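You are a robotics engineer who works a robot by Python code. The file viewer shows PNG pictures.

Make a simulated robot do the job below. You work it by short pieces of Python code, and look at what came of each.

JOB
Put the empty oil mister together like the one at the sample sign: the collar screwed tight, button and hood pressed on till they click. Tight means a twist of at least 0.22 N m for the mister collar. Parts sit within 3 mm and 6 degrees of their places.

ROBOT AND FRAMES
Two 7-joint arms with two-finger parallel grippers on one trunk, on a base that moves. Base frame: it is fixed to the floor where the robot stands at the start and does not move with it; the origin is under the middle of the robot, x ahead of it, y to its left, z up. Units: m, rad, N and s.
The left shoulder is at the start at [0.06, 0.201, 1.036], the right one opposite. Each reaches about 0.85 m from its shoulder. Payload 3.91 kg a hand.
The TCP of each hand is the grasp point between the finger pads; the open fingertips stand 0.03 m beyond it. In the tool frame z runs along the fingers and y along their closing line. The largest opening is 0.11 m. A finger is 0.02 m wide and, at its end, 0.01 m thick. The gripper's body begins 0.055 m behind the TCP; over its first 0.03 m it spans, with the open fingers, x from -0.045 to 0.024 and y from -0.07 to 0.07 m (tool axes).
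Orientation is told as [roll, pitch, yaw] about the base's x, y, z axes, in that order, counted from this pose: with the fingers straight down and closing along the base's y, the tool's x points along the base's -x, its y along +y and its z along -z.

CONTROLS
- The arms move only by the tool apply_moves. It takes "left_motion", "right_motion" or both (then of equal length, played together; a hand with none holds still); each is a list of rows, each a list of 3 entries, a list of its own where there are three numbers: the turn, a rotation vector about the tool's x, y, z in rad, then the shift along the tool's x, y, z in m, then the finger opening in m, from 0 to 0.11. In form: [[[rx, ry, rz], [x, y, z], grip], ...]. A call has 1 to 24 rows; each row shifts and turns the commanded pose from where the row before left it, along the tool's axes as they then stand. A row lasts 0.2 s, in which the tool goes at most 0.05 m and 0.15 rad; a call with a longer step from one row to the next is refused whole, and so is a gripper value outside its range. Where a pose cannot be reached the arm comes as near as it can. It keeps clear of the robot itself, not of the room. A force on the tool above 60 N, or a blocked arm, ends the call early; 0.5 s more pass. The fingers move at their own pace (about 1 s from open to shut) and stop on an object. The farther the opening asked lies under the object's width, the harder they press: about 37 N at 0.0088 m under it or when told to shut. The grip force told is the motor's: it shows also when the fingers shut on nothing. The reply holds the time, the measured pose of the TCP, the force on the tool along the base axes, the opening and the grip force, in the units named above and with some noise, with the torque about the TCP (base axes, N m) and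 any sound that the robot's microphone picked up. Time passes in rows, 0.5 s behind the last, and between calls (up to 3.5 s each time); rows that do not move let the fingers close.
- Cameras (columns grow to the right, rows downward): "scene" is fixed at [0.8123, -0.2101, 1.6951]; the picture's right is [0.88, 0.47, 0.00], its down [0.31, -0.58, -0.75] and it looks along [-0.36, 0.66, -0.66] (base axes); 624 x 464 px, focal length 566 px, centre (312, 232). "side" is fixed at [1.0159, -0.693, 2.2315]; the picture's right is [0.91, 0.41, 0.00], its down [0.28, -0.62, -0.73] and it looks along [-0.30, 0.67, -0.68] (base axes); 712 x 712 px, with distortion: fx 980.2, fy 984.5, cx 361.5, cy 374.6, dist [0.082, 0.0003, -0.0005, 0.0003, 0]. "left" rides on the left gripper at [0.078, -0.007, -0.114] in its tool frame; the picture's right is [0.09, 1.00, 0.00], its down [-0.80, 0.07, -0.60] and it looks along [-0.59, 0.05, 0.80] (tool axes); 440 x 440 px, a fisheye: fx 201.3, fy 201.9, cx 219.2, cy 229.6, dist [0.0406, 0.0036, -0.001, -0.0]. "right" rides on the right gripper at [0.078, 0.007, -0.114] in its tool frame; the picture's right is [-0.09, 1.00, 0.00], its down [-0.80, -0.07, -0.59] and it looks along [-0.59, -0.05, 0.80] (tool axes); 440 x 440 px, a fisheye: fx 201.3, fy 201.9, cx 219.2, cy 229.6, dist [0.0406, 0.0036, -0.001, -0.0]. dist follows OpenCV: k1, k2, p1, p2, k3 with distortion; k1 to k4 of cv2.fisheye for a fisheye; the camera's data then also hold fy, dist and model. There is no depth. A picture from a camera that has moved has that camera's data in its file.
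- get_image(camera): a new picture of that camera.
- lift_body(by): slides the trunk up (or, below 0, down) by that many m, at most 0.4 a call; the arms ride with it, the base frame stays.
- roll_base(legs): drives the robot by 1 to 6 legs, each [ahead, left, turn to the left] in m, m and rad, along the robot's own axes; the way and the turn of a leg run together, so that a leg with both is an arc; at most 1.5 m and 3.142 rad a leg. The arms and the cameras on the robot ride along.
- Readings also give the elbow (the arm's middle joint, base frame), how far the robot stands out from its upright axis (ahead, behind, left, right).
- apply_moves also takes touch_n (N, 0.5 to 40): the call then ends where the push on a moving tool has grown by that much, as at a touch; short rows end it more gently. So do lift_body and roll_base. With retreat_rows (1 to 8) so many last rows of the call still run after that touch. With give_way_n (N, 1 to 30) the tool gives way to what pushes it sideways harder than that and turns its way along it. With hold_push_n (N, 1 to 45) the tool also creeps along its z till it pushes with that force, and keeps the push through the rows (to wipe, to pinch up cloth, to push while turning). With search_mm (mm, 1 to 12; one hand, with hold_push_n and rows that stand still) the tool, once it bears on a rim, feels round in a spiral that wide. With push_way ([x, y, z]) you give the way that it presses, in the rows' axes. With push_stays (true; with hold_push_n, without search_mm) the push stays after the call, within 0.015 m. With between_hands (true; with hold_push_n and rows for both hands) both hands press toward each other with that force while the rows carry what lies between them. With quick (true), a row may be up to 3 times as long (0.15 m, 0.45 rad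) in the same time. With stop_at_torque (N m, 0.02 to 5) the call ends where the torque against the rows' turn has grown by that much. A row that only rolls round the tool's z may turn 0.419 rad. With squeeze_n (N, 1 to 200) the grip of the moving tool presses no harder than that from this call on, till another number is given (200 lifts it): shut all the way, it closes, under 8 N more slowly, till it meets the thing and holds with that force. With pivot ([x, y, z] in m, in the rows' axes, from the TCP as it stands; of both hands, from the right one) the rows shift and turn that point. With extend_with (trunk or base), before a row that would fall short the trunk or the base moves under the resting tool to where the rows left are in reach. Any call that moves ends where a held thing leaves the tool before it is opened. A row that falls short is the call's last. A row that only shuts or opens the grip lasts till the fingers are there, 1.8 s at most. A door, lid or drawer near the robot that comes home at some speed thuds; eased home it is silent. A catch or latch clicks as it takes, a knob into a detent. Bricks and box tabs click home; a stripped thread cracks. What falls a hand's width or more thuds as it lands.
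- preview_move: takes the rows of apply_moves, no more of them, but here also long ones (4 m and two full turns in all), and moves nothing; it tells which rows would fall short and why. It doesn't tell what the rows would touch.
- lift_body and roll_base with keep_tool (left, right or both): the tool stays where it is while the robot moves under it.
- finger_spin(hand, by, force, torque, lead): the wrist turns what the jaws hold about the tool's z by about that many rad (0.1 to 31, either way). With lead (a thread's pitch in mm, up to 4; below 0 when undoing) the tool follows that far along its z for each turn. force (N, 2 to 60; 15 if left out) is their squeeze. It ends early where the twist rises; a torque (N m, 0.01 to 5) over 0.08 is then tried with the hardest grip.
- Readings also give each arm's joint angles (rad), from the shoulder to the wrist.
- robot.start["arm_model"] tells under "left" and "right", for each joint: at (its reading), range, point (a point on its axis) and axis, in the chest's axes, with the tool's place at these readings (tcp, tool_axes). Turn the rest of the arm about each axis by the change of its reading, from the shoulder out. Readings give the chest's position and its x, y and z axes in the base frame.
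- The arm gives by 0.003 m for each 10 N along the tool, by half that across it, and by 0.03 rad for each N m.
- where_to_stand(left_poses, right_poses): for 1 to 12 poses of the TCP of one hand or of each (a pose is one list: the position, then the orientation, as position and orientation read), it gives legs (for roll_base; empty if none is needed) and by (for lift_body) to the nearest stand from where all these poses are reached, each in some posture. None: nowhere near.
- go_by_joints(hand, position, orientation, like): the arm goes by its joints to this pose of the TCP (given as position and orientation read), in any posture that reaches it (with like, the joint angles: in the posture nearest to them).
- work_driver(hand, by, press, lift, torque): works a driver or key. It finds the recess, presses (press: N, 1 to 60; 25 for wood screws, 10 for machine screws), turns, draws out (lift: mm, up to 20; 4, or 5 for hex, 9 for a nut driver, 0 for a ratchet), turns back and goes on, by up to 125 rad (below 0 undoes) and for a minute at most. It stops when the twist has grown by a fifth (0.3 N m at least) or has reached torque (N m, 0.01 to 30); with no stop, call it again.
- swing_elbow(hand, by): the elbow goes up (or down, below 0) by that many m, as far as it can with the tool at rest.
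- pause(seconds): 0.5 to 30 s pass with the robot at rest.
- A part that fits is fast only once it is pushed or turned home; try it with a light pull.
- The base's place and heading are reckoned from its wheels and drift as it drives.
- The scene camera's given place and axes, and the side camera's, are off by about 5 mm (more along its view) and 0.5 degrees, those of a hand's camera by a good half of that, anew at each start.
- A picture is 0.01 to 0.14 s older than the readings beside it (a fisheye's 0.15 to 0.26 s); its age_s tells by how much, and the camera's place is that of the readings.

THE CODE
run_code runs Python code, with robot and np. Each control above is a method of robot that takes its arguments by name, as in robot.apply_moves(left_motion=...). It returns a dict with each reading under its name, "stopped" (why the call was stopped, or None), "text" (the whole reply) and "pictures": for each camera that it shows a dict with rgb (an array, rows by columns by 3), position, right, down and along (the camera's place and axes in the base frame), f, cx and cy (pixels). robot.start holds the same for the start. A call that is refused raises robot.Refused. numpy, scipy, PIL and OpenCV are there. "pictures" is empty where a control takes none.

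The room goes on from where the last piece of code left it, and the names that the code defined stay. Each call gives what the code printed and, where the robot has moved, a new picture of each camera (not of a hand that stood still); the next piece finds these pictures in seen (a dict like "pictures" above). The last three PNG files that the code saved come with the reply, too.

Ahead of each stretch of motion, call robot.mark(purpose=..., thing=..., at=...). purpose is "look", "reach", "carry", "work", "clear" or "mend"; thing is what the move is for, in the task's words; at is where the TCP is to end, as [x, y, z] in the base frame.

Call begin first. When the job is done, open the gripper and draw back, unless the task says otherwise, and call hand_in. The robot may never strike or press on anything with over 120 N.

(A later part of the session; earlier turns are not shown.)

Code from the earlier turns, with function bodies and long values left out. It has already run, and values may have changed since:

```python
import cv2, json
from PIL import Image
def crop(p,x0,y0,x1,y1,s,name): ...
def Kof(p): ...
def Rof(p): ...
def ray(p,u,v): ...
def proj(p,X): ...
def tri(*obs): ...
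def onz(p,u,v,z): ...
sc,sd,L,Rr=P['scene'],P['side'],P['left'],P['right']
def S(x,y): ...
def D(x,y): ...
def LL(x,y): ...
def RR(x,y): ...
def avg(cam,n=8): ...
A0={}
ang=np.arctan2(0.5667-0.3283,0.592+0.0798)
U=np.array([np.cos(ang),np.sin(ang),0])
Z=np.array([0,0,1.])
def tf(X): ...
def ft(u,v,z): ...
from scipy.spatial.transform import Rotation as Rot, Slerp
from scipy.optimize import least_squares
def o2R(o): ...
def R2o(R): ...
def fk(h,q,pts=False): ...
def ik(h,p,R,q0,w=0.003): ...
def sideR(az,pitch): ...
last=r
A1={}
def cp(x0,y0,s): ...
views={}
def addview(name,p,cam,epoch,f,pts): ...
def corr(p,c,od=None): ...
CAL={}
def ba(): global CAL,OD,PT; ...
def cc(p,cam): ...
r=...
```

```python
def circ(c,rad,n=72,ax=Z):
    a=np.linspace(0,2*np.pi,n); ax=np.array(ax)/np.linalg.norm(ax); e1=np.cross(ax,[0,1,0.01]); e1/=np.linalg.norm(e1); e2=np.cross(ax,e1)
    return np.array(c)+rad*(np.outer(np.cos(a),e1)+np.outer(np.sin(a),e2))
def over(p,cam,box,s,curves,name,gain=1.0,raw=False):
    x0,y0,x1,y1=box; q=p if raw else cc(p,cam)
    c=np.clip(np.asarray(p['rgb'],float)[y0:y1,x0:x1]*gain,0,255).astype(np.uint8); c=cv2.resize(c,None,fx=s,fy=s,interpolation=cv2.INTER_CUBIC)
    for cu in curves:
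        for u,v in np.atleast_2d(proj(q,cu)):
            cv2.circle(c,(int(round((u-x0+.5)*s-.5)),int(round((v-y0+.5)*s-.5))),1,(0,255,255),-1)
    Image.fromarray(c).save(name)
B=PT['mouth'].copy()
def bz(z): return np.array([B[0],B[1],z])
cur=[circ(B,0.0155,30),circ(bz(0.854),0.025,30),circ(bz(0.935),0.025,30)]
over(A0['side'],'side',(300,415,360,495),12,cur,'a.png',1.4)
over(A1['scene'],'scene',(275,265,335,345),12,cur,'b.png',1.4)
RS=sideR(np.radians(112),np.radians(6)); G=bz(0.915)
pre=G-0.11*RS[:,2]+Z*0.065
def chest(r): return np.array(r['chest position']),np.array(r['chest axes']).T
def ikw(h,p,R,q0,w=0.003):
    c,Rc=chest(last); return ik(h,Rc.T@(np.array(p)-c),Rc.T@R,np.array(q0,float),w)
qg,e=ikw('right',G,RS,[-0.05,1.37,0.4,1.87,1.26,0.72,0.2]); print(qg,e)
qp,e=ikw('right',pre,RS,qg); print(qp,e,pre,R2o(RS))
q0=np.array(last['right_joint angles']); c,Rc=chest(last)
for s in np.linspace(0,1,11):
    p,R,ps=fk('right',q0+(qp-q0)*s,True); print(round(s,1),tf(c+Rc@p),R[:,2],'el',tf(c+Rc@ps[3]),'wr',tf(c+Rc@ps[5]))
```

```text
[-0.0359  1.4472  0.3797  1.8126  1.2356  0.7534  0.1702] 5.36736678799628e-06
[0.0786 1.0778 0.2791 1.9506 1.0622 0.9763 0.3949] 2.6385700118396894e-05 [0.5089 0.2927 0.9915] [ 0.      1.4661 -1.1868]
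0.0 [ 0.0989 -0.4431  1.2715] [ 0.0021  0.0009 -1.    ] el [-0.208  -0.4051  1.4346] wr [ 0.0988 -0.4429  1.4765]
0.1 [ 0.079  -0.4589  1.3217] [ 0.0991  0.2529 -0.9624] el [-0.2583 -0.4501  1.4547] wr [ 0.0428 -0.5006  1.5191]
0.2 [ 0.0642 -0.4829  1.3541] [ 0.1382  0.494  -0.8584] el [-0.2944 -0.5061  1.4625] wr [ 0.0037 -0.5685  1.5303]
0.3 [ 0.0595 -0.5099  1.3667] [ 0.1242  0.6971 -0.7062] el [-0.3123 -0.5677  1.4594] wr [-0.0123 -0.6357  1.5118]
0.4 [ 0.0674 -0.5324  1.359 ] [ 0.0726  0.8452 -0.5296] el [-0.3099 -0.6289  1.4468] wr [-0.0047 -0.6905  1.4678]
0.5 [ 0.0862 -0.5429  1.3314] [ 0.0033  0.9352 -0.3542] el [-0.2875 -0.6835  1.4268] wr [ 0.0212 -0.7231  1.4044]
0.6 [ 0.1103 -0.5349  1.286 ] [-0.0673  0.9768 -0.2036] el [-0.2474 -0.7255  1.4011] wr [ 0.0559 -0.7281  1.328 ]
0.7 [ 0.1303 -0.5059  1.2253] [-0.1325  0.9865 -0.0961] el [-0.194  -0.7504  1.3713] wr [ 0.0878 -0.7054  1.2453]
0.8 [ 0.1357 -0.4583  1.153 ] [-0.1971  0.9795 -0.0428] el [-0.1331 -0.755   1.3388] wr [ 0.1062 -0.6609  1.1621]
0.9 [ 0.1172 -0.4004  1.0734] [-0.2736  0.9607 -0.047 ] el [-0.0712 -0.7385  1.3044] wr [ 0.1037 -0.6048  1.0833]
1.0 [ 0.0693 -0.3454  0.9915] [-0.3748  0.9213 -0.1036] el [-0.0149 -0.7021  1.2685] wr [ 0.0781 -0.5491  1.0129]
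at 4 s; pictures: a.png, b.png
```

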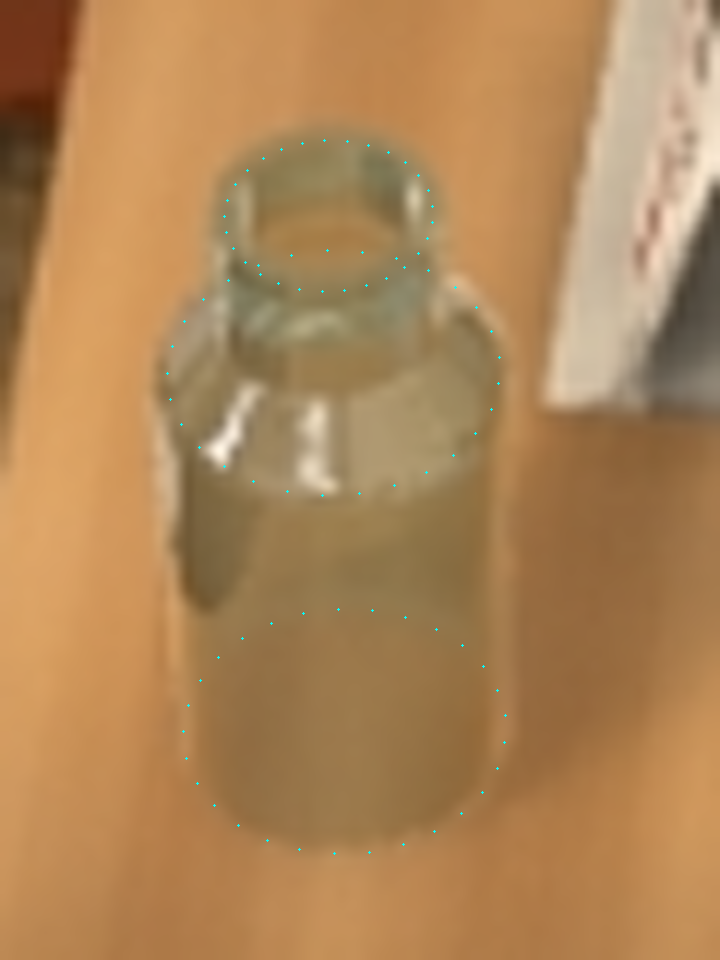

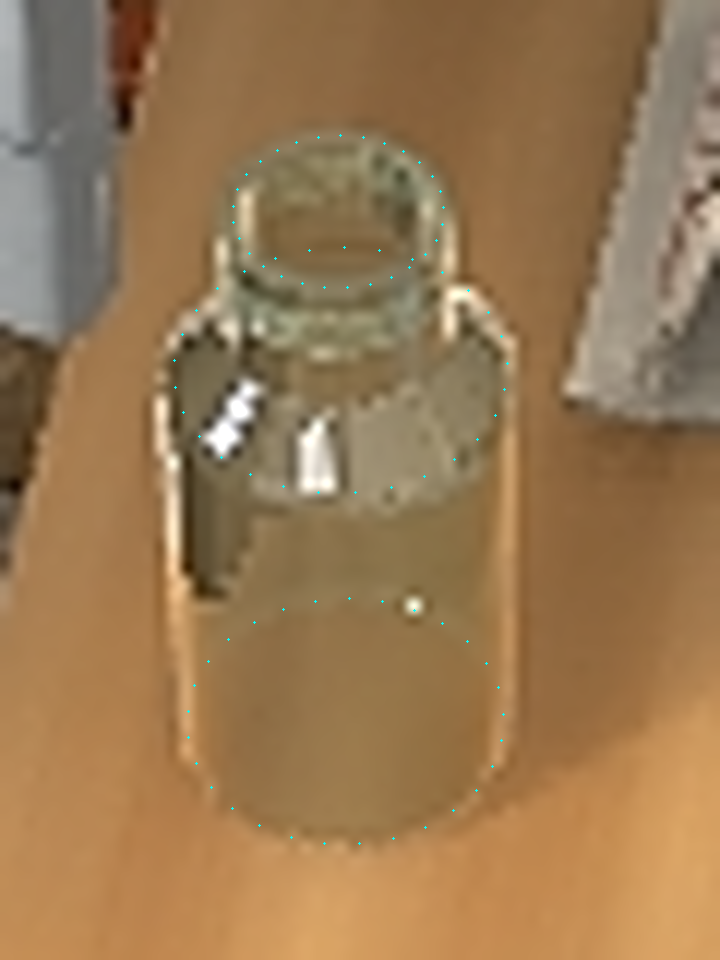

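```python
robot.mark(purpose="reach",thing="bottle of the oil mister",at=[float(x) for x in G])
r=robot.go_by_joints(hand='right',position=[float(x) for x in pre],orientation=[float(x) for x in R2o(RS)],like=[float(x) for x in qp]); last=r
print(r['text'])
A2={}
for c in ['right','left']:
    A2[c],_=avg(c)
cur=[circ(B,0.016,30),circ(bz(0.854),0.026,30),circ(bz(0.934),0.026,30)]
over(A2['right'],'right',(100,100,340,300),5,cur,'a.png')
```

```text
t: 9.1
left_position: [0.5262, 0.6894, 1.2631]
left_orientation: [-0.002, 0.0, -0.003]
left_force: [0.7, -0.4, 0.1]
left_moment: [0.03, -0.01, 0.04]
left_opening: 0.1101
left_grasp_force: 0.1
left_joint angles: [0.49, 0.019, -0.003, 1.283, -0.307, 1.663, -0.55]
left_elbow: [0.2614, 0.5286, 1.4442]
right_position: [0.5096, 0.2931, 0.9905]
right_orientation: [-0.035, 1.468, -1.222]
right_force: [0.0, 0.5, 0.5]
right_moment: [0.01, 0.0, 0.02]
right_opening: 0.1099
right_grasp_force: 0.1
right_joint angles: [0.075, 1.073, 0.276, 1.96, 1.073, 0.977, 0.386]
right_elbow: [0.5462, -0.0722, 1.2685]
trunk travel left (down, up): [-0.57, 0.02]
robot x, y, heading: [0.1946, 0.208, -0.002]
stands out: [0.452, 0.287, 0.553, 0.348]
chest position: [0.1943, 0.2072, 1.1262]
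chest axes: [[1.0, -0.0026, -0.0016], [0.0026, 1.0, -0.0008], [0.0016, 0.0007, 1.0]]
at 9 s; pictures: scene, right, side, a.png
```

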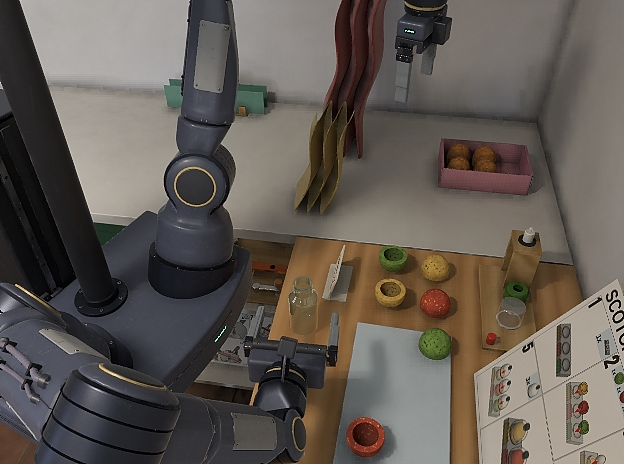

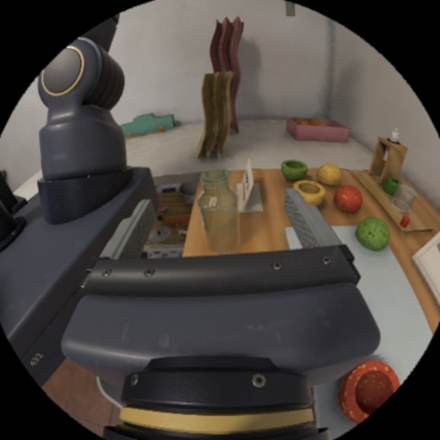

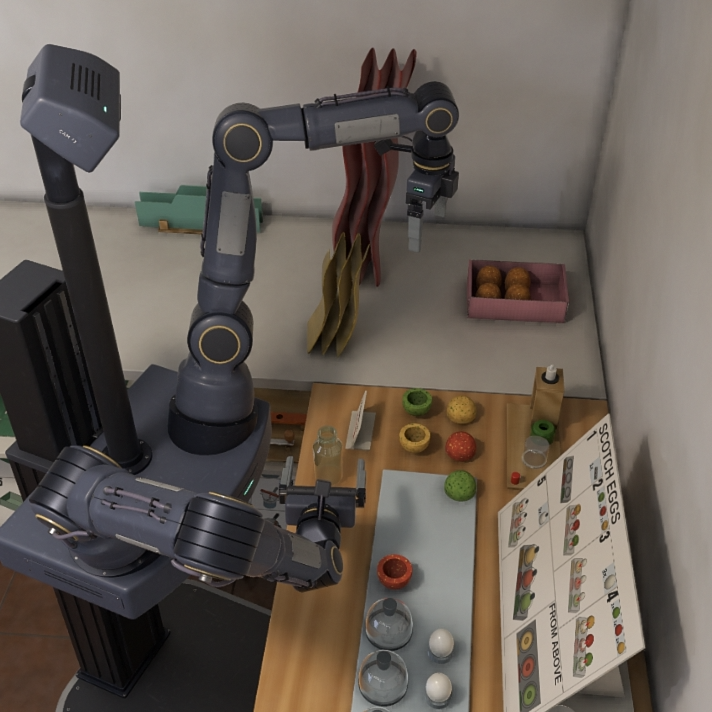

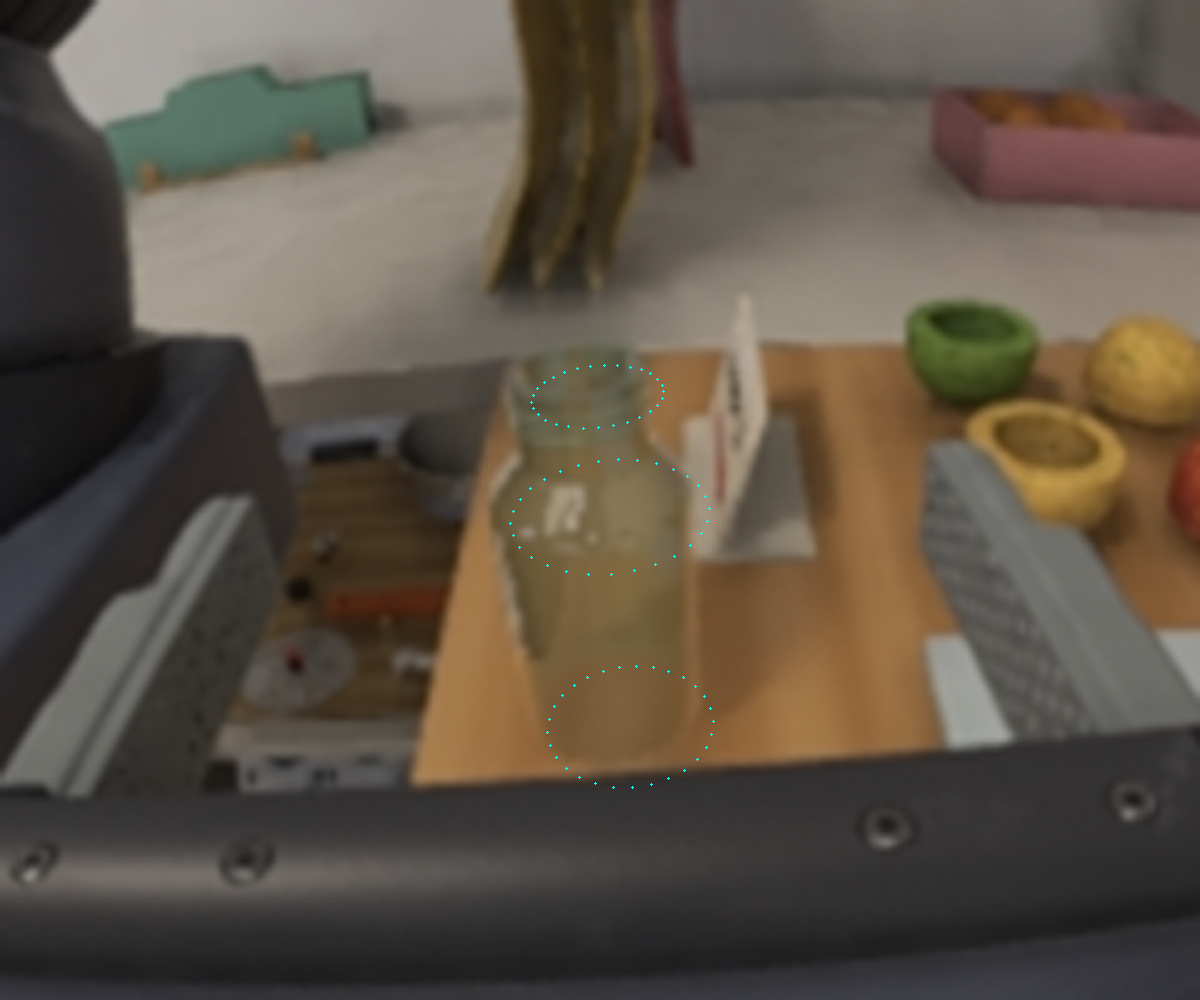

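```python
ks=['tc','mc','s1','s2','s3','s4','yb','gb','t1','t2','tip','col','but','mouth','hoodt','hoodb','fl','rb']
over(A2['right'],'right',(180,140,340,260),8,[np.array([PT[k] for k in ks])],'a.png',1.2)
over(A2['right'],'right',(340,115,440,245),9,[np.array([PT[k] for k in ks])],'b.png',1.3)
over(A2['right'],'right',(320,340,420,440),8,[np.array([PT[k] for k in ks])],'c.png',1.3)
print({a:b for a,b in A2['right'].items() if a!='rgb'})
```

```text
{'position': array([0.556 , 0.198 , 1.0813]), 'right': array([ 0.9285,  0.3601, -0.0907]), 'down': array([ 0.1813, -0.6528, -0.7355]), 'along': array([-0.3241,  0.6665, -0.6715]), 'f': 201.3, 'cx': 219.2, 'cy': 229.6, 'fy': 201.9, 'dist': array([ 0.0406,  0.0036, -0.001 , -0.    ]), 'model': 'fisheye', 'age_s': 0.226}
at 9 s; pictures: a.png, b.png, c.png
```

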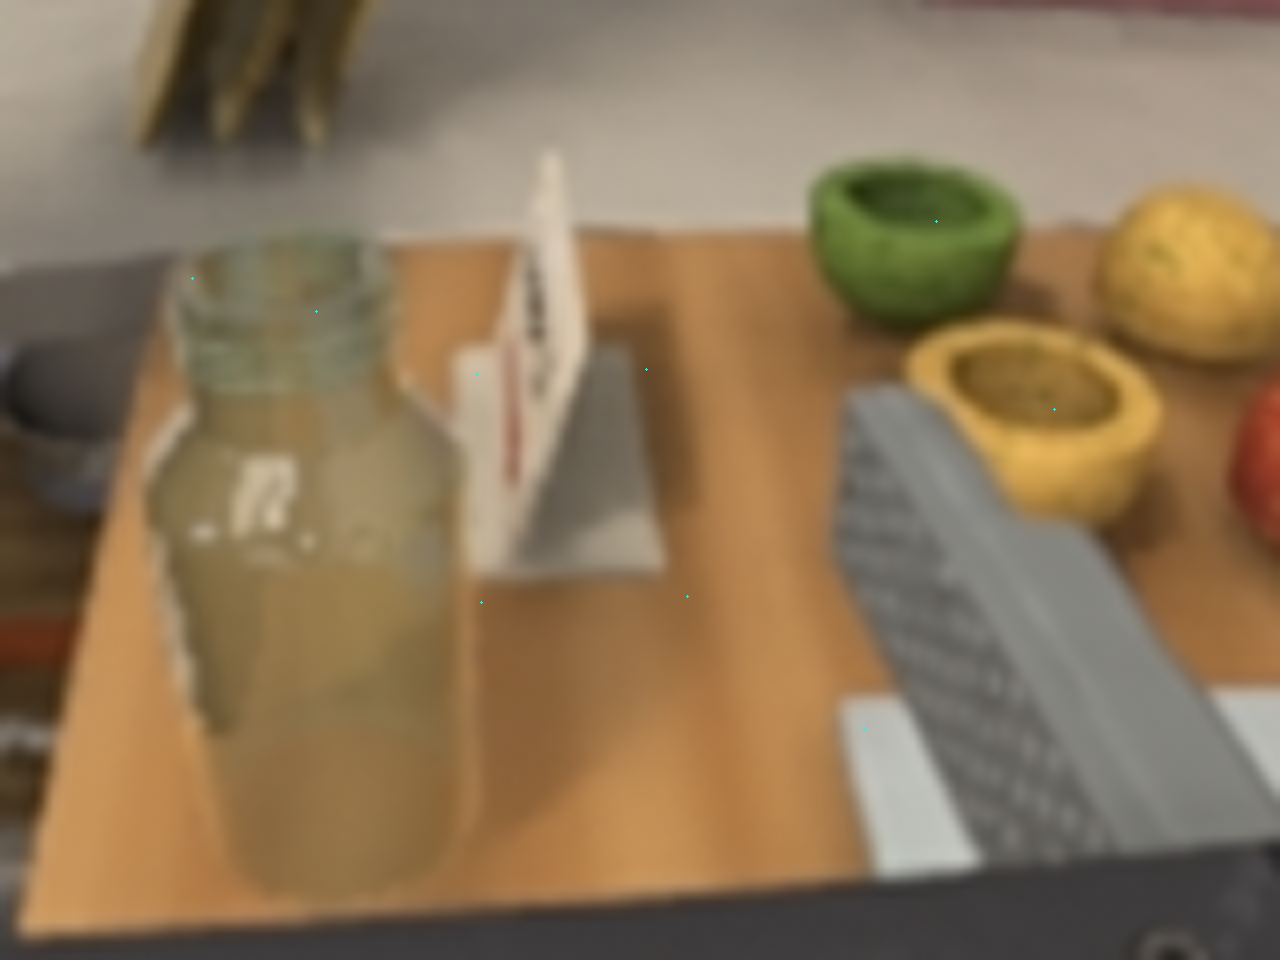

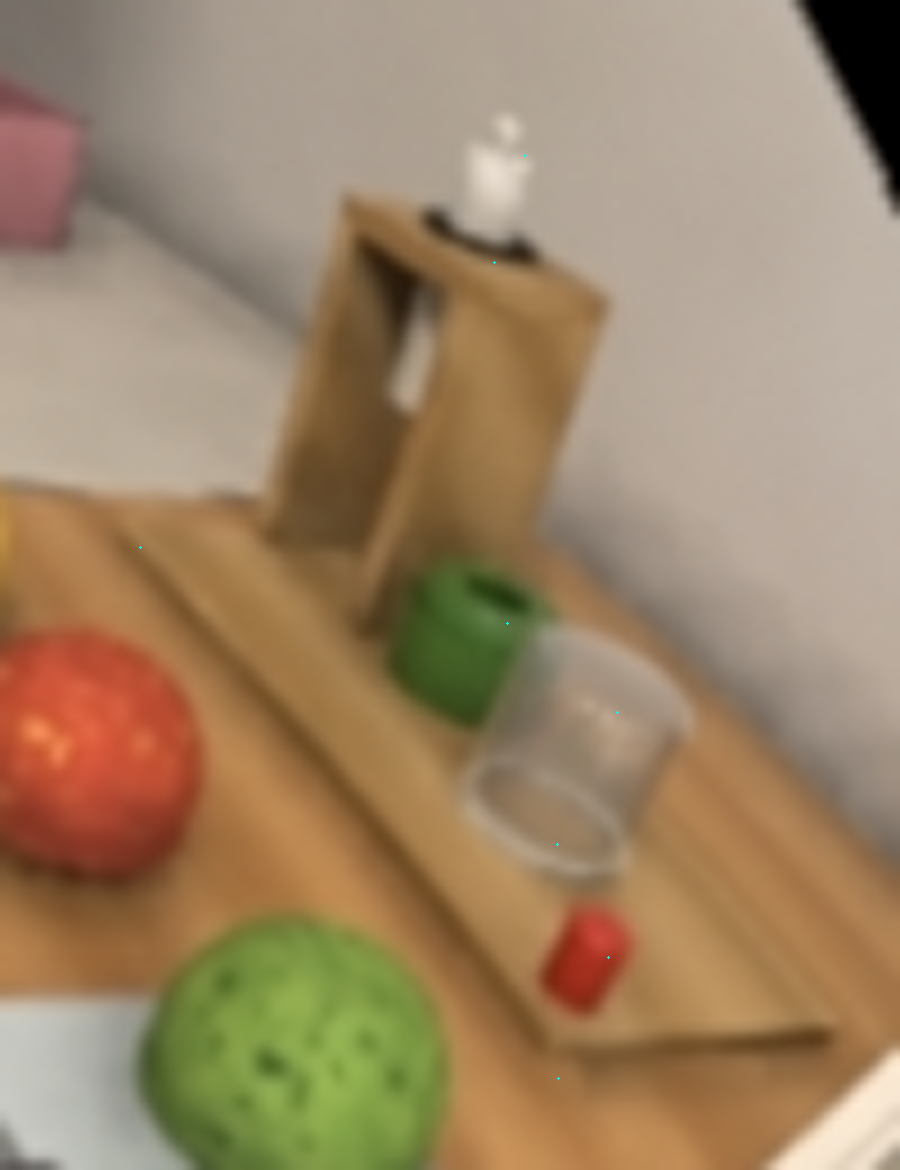

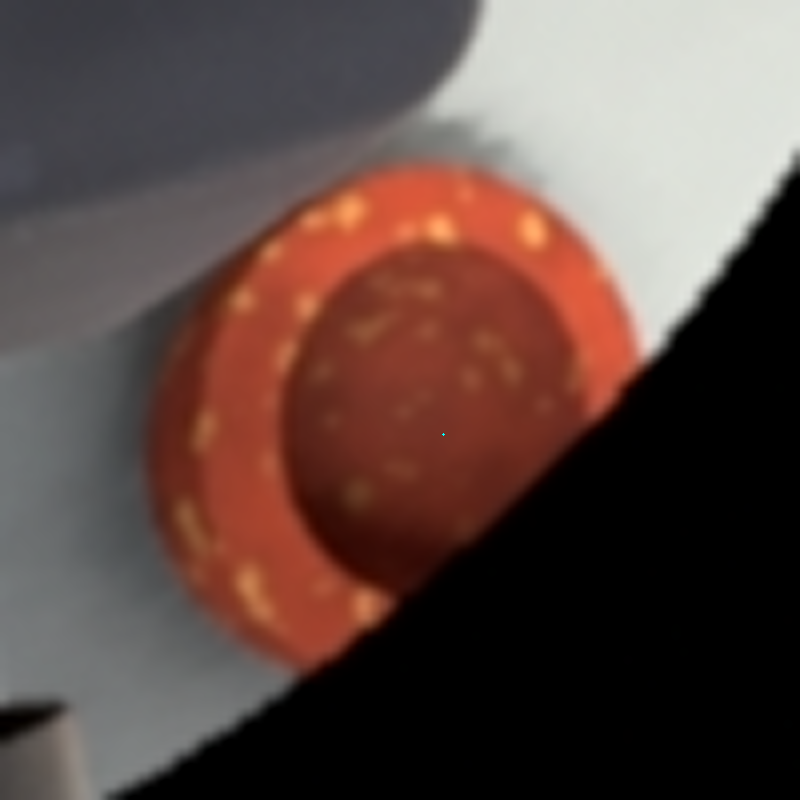

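```python
addview('R2',A2['right'],'right',1,cp(180,140,8),dict(mouth=(287,277),s4=(457,349),s3=(629,345),s2=(666,569),mc=(840,700),gb=(916,197),yb=(1035,384)))
def more(name,f,pts): views[name]['pts'].update({k:f(*v) for k,v in pts.items()})
more('R2',cp(340,115,9),dict(tip=(510,121),fl=(481,233),col=(497,594),but=(603,925),hoodb=(547,817),hoodt=(612,680),t2=(550,1043),t1=(122,525)))
more('R2',cp(320,340,8),dict(rb=(438,418)))
ba()
```

```text
sc rms 0.17 {}
sd rms 0.22 {}
L0 rms 0.29 {}
R0 rms 0.44 {'yb': [-0.8, -0.2], 'gb': [-0.3, 0.7], 'tip': [0.3, -0.8]}
L1 rms 0.22 {}
R1 rms 0.38 {'tc': [-0.0, -1.1], 's1': [-0.7, 0.2], 'fl': [-0.8, -0.3]}
R2 rms 0.19 {}
{'scene': array([-0.0014,  0.0072,  0.0074, -0.0053,  0.0058,  0.0055]), 'side': array([-0.0007, -0.0032,  0.0139, -0.0009, -0.0022,  0.0012]), 'left': array([-0.0019,  0.0006,  0.0009, -0.0001, -0.002 , -0.0042]), 'right': array([ 0.0024, -0.0003, -0.0033,  0.0013, -0.0009,  0.0026])} [ 0.0022  0.0061 -0.0018]
but [0.7849 0.5155 0.8868] [ 0.404  -0.2277  0.8868]
col [0.7977 0.6421 0.898 ] [ 0.4585 -0.1127  0.898 ]
fl [0.7854 0.6942 0.9751] [ 0.4643 -0.0595  0.9751]
gb [0.5545 0.6119 0.9028] [ 0.2191 -0.0598  0.9028]
hoodb [0.8021 0.5814 0.872 ] [ 0.4422 -0.1714  0.872 ]
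hoodt [0.8019 0.5818 0.9097] [ 0.4422 -0.171   0.9097]
mc [0.5561 0.4433 0.8689] [ 0.1642 -0.2192  0.8689]
mouth [0.4677 0.3945 0.9744] [ 0.0646 -0.2356  0.9744]
rb [0.6689 0.225  0.9057] [ 0.1975 -0.4627  0.9057]
s1 [0.4678 0.4684 0.8628] [ 0.0894 -0.166   0.8628]
s2 [0.512  0.4828 0.8631] [ 0.1359 -0.1672  0.8631]
s3 [0.4824 0.5772 0.8641] [ 0.1395 -0.0684  0.8641]
s4 [0.438  0.5632 0.8639] [ 0.093  -0.0668  0.8639]
t1 [0.711  0.7034 0.8678] [ 0.3972 -0.0259  0.8678]
t2 [0.7767 0.4982 0.8669] [ 0.3905 -0.2413  0.8669]
tc [0.3306 0.6068 0.86  ] [0.0064 0.0102 0.86  ]
tip [0.7854 0.6933 1.0052] [ 0.464  -0.0603  1.0052]
yb [0.5866 0.5192 0.9039] [ 0.2183 -0.1579  0.9039]
at 9 s; pictures: none, as the robot has not moved
```

```python
def pose(h,r=None):
    r=r or last; return np.array(r[h+'_position'],float),o2R(r[h+'_orientation'])
def path(p0,R0_,pts,R1,n,ease=True,rot_span=(0,1)):
    # bezier through control points, resampled by arc length with eased speed
    cps=[np.array(p0,float)]+[np.array(p,float) for p in pts]
    def bez(t):
        q=list(cps)
        while len(q)>1: q=[a*(1-t)+b*t for a,b in zip(q[:-1],q[1:])]
        return q[0]
    ts=np.linspace(0,1,400); Q=np.array([bez(t) for t in ts]); sl=np.r_[0,np.cumsum(np.linalg.norm(np.diff(Q,axis=0),axis=1))]+ts*1e-9
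    rv=Rot.from_matrix(R0_.T@R1).as_rotvec(); out=[]
    w=np.sin(np.pi*(np.arange(n)+.5)/n)**0.6 if ease else np.ones(n); ss=np.cumsum(w)/w.sum()
    for s in ss:
        a=np.clip((s-rot_span[0])/(rot_span[1]-rot_span[0]),0,1)
        out.append((bez(np.interp(s*sl[-1],sl,ts)),R0_@Rot.from_rotvec(rv*a).as_matrix()))
    return out
def rows(p0,R0_,poses,g):
    out=[]; p,R=p0,R0_
    for i,(p1,R1) in enumerate(poses):
        out.append([[float(x) for x in Rot.from_matrix(R.T@R1).as_rotvec()],[float(x) for x in R.T@(p1-p)],float(g[i] if np.ndim(g) else g)]); p,R=p1,R1
    return out
def mv(h,pts,R1,n,g,**k):
    p0,R0_=pose(h); return rows(p0,R0_,path(p0,R0_,pts,R0_ if R1 is None else R1,n,**k),g)
def show(r,hs=('left','right')):
    print('stopped:',r['stopped'])
    skip=('chest axes','stands out','robot x','trunk')
    for l in r['text'].split('\n'):
        if l.startswith(skip): continue
        if any(l.startswith(h) for h in('left','right') if h not in hs): continue
        print(l)
def go(**k):
    global last
    last=robot.apply_moves(**k); return last
def fl(x): return [float(a) for a in x]
B=PT['mouth'].copy(); G=bz(0.921); RD=o2R([0,0,ang])
PU=np.array([0.7854,0.694,0])
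rr=mv('right',[G-0.075*RS[:,2]+0.01*Z,G-0.05*RS[:,2],G],RS,13,0.075)
lr=mv('left',[PU+Z*1.17-0.05*U,PU+Z*1.06],RD,13,0.04)
print(robot.preview_move(left_motion=lr,right_motion=rr)['text'])
```

```text
every row is in reach
at 9 s; pictures: scene, side
```

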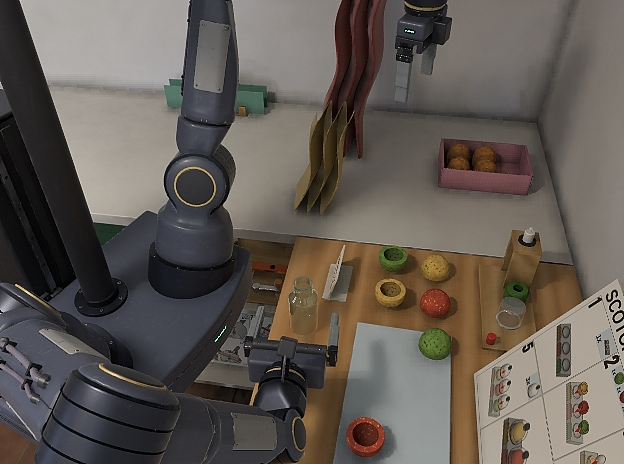

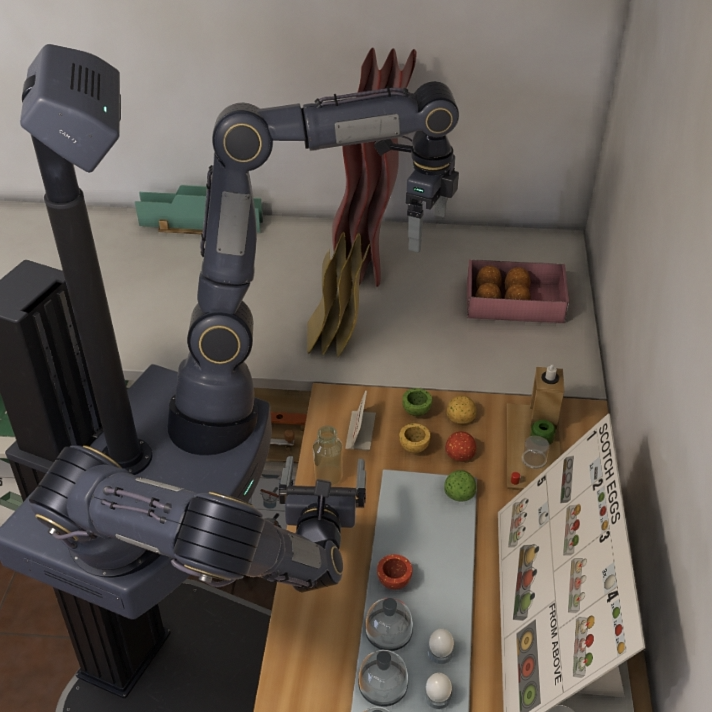

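```python
robot.mark(purpose="reach",thing="bottle (right hand) and pump (left hand) of the oil mister",at=fl(G))
show(go(left_motion=lr,right_motion=rr))
A3={}
for c in ['right','left','scene','side']:
    A3[c],_=avg(c)
cur=[circ(B,0.016,40),circ(bz(0.861),0.0255,30),circ(bz(0.940),0.0255,40)]
over(A3['right'],'right',(110,60,330,280),5,cur,'a.png')
over(A3['left'],'left',(60,120,300,300),5,[np.array([PT[k] for k in ks])],'b.png')
```

```text
stopped: None
t: 12.8
left_position: [0.7835, 0.6937, 1.0611]
left_orientation: [-0.002, 0.004, 0.338]
left_force: [0.6, 1.3, 0.3]
left_moment: [0.0, -0.03, 0.01]
left_opening: 0.0405
left_grasp_force: 0.0
left_joint angles: [0.387, 0.88, -0.024, 0.639, -0.302, 1.489, -0.056]
left_elbow: [0.4951, 0.5735, 1.2938]
right_position: [0.4683, 0.3935, 0.9223]
right_orientation: [0.025, 1.468, -1.164]
right_force: [-0.4, -0.2, -0.1]
right_moment: [0.01, 0.01, -0.01]
right_opening: 0.0751
right_grasp_force: 0.1
right_joint angles: [-0.037, 1.426, 0.389, 1.836, 1.251, 0.747, 0.161]
right_elbow: [0.5844, -0.0023, 1.177]
left joints allow a turn about the tool's z of: [2.967, -3.142]
right joints allow a turn about the tool's z of: [2.793, -4.887]
chest position: [0.1948, 0.2075, 1.1252]
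at 13 s; pictures: scene, right, left, side, a.png, b.png
```

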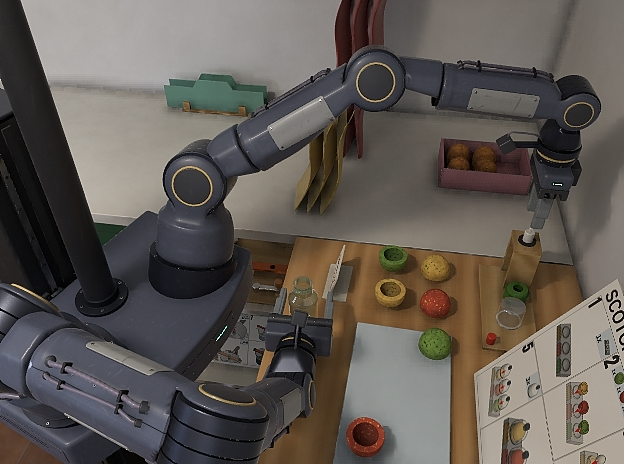

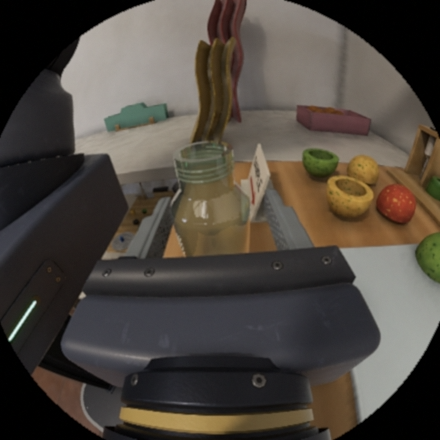

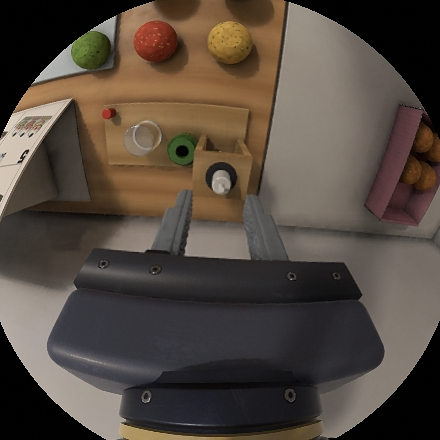

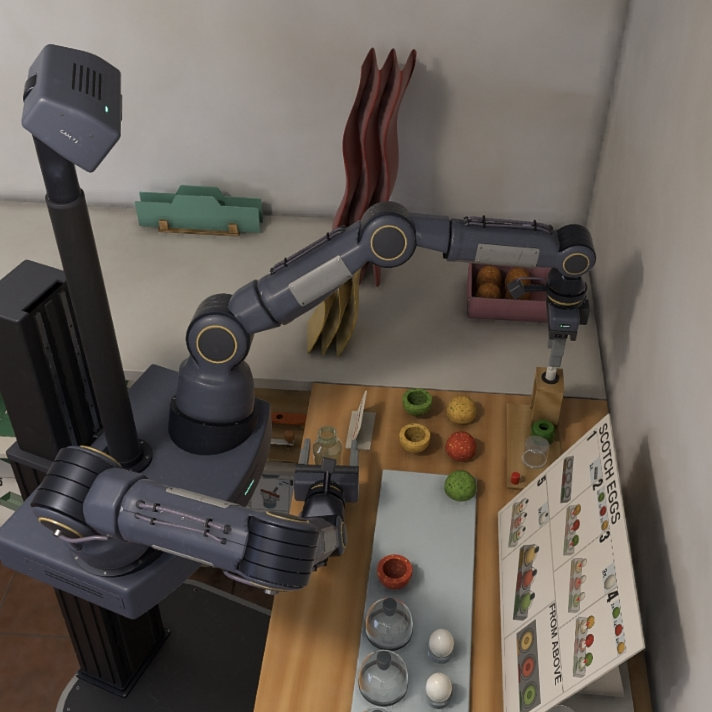

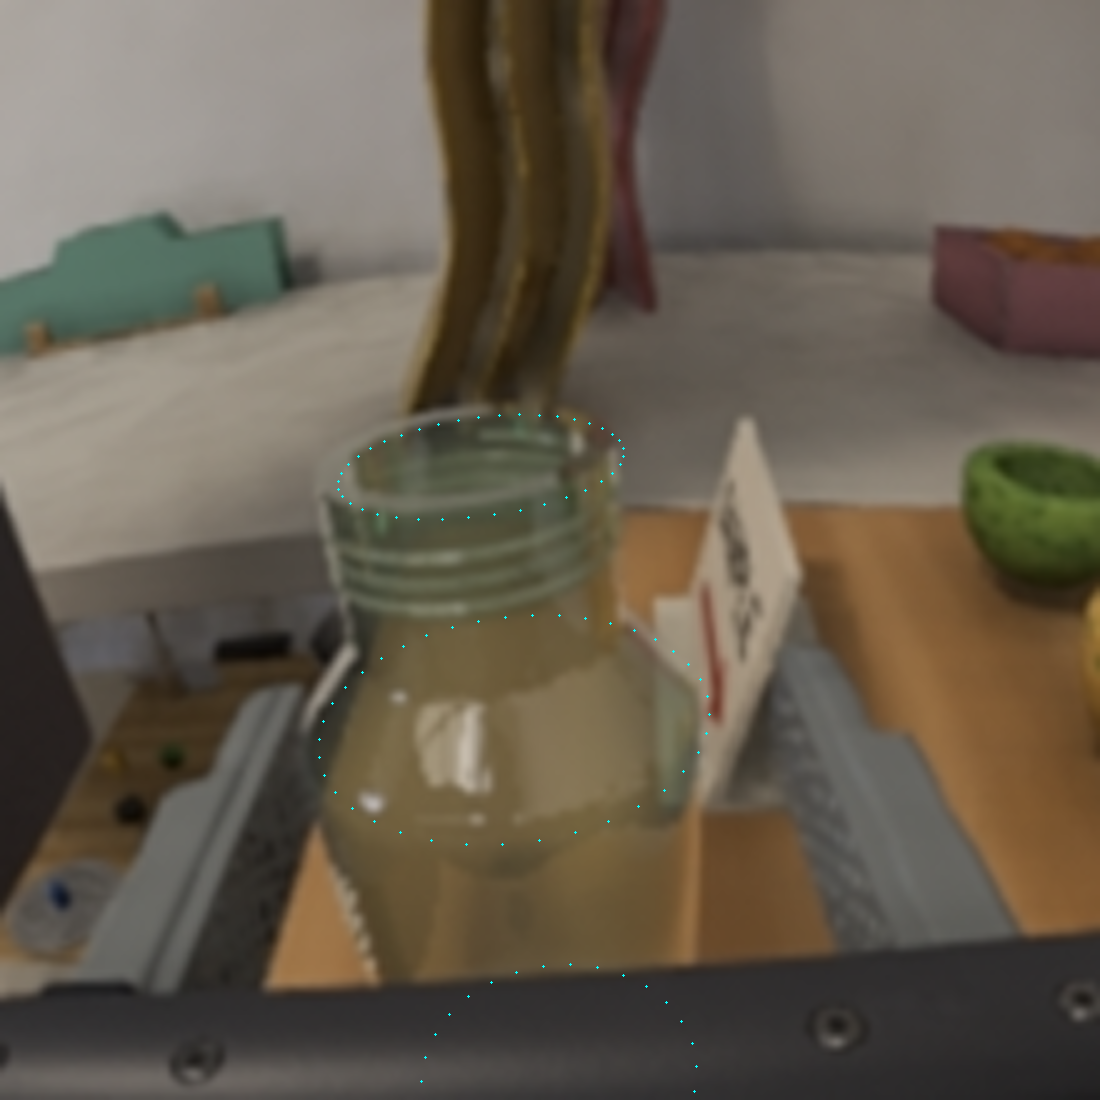

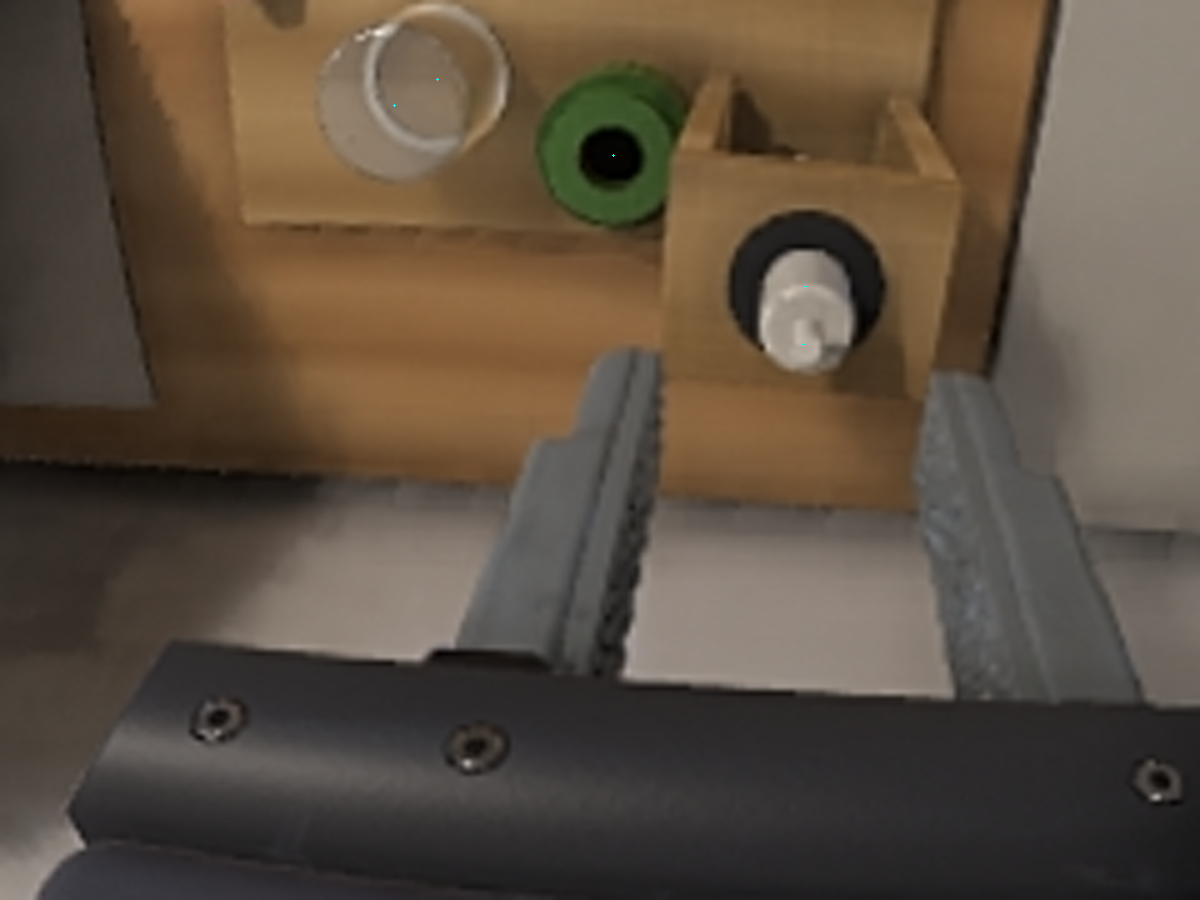

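```python
def fingers(h,r=None,op=None):
    r=r or last; p,R=pose(h,r); op=op or r[h+'_opening']; out=[]
    for sy in(-1,1):
        for sx in(-1,1):
            out.append([p+R@np.array([sx*0.01,sy*op/2,z]) for z in np.linspace(-0.03,0.03,13)])
        out.append([p+R@np.array([x,sy*op/2,0.03]) for x in np.linspace(-0.01,0.01,5)])
        out.append([p+R@np.array([0.01,sy*(op/2+y),0.03]) for y in np.linspace(0,0.01,3)])
    return [np.array(o) for o in out]
for h in('left','right'):
    p,R=pose(h); c=A3[h]; print(h,R.T@(c['position']-p),Rof(c)@R)
over(A3['right'],'right',(115,175,325,275),6,fingers('right'),'a.png',1.4)
over(A3['left'],'left',(140,175,300,275),8,fingers('left'),'b.png',1.4)
over(A3['left'],'left',(90,90,270,210),7,[],'c.png',1.4)
```

```text
left [ 0.0772 -0.0074 -0.1134] [[ 0.0869  0.9962 -0.0007]
 [-0.8006  0.0694 -0.5953]
 [-0.5929  0.0523  0.8035]]
right [ 0.078   0.0077 -0.1132] [[-0.0883  0.9961  0.0013]
 [-0.8015 -0.0703 -0.5939]
 [-0.5915 -0.0535  0.8045]]
at 13 s; pictures: a.png, b.png, c.png
```

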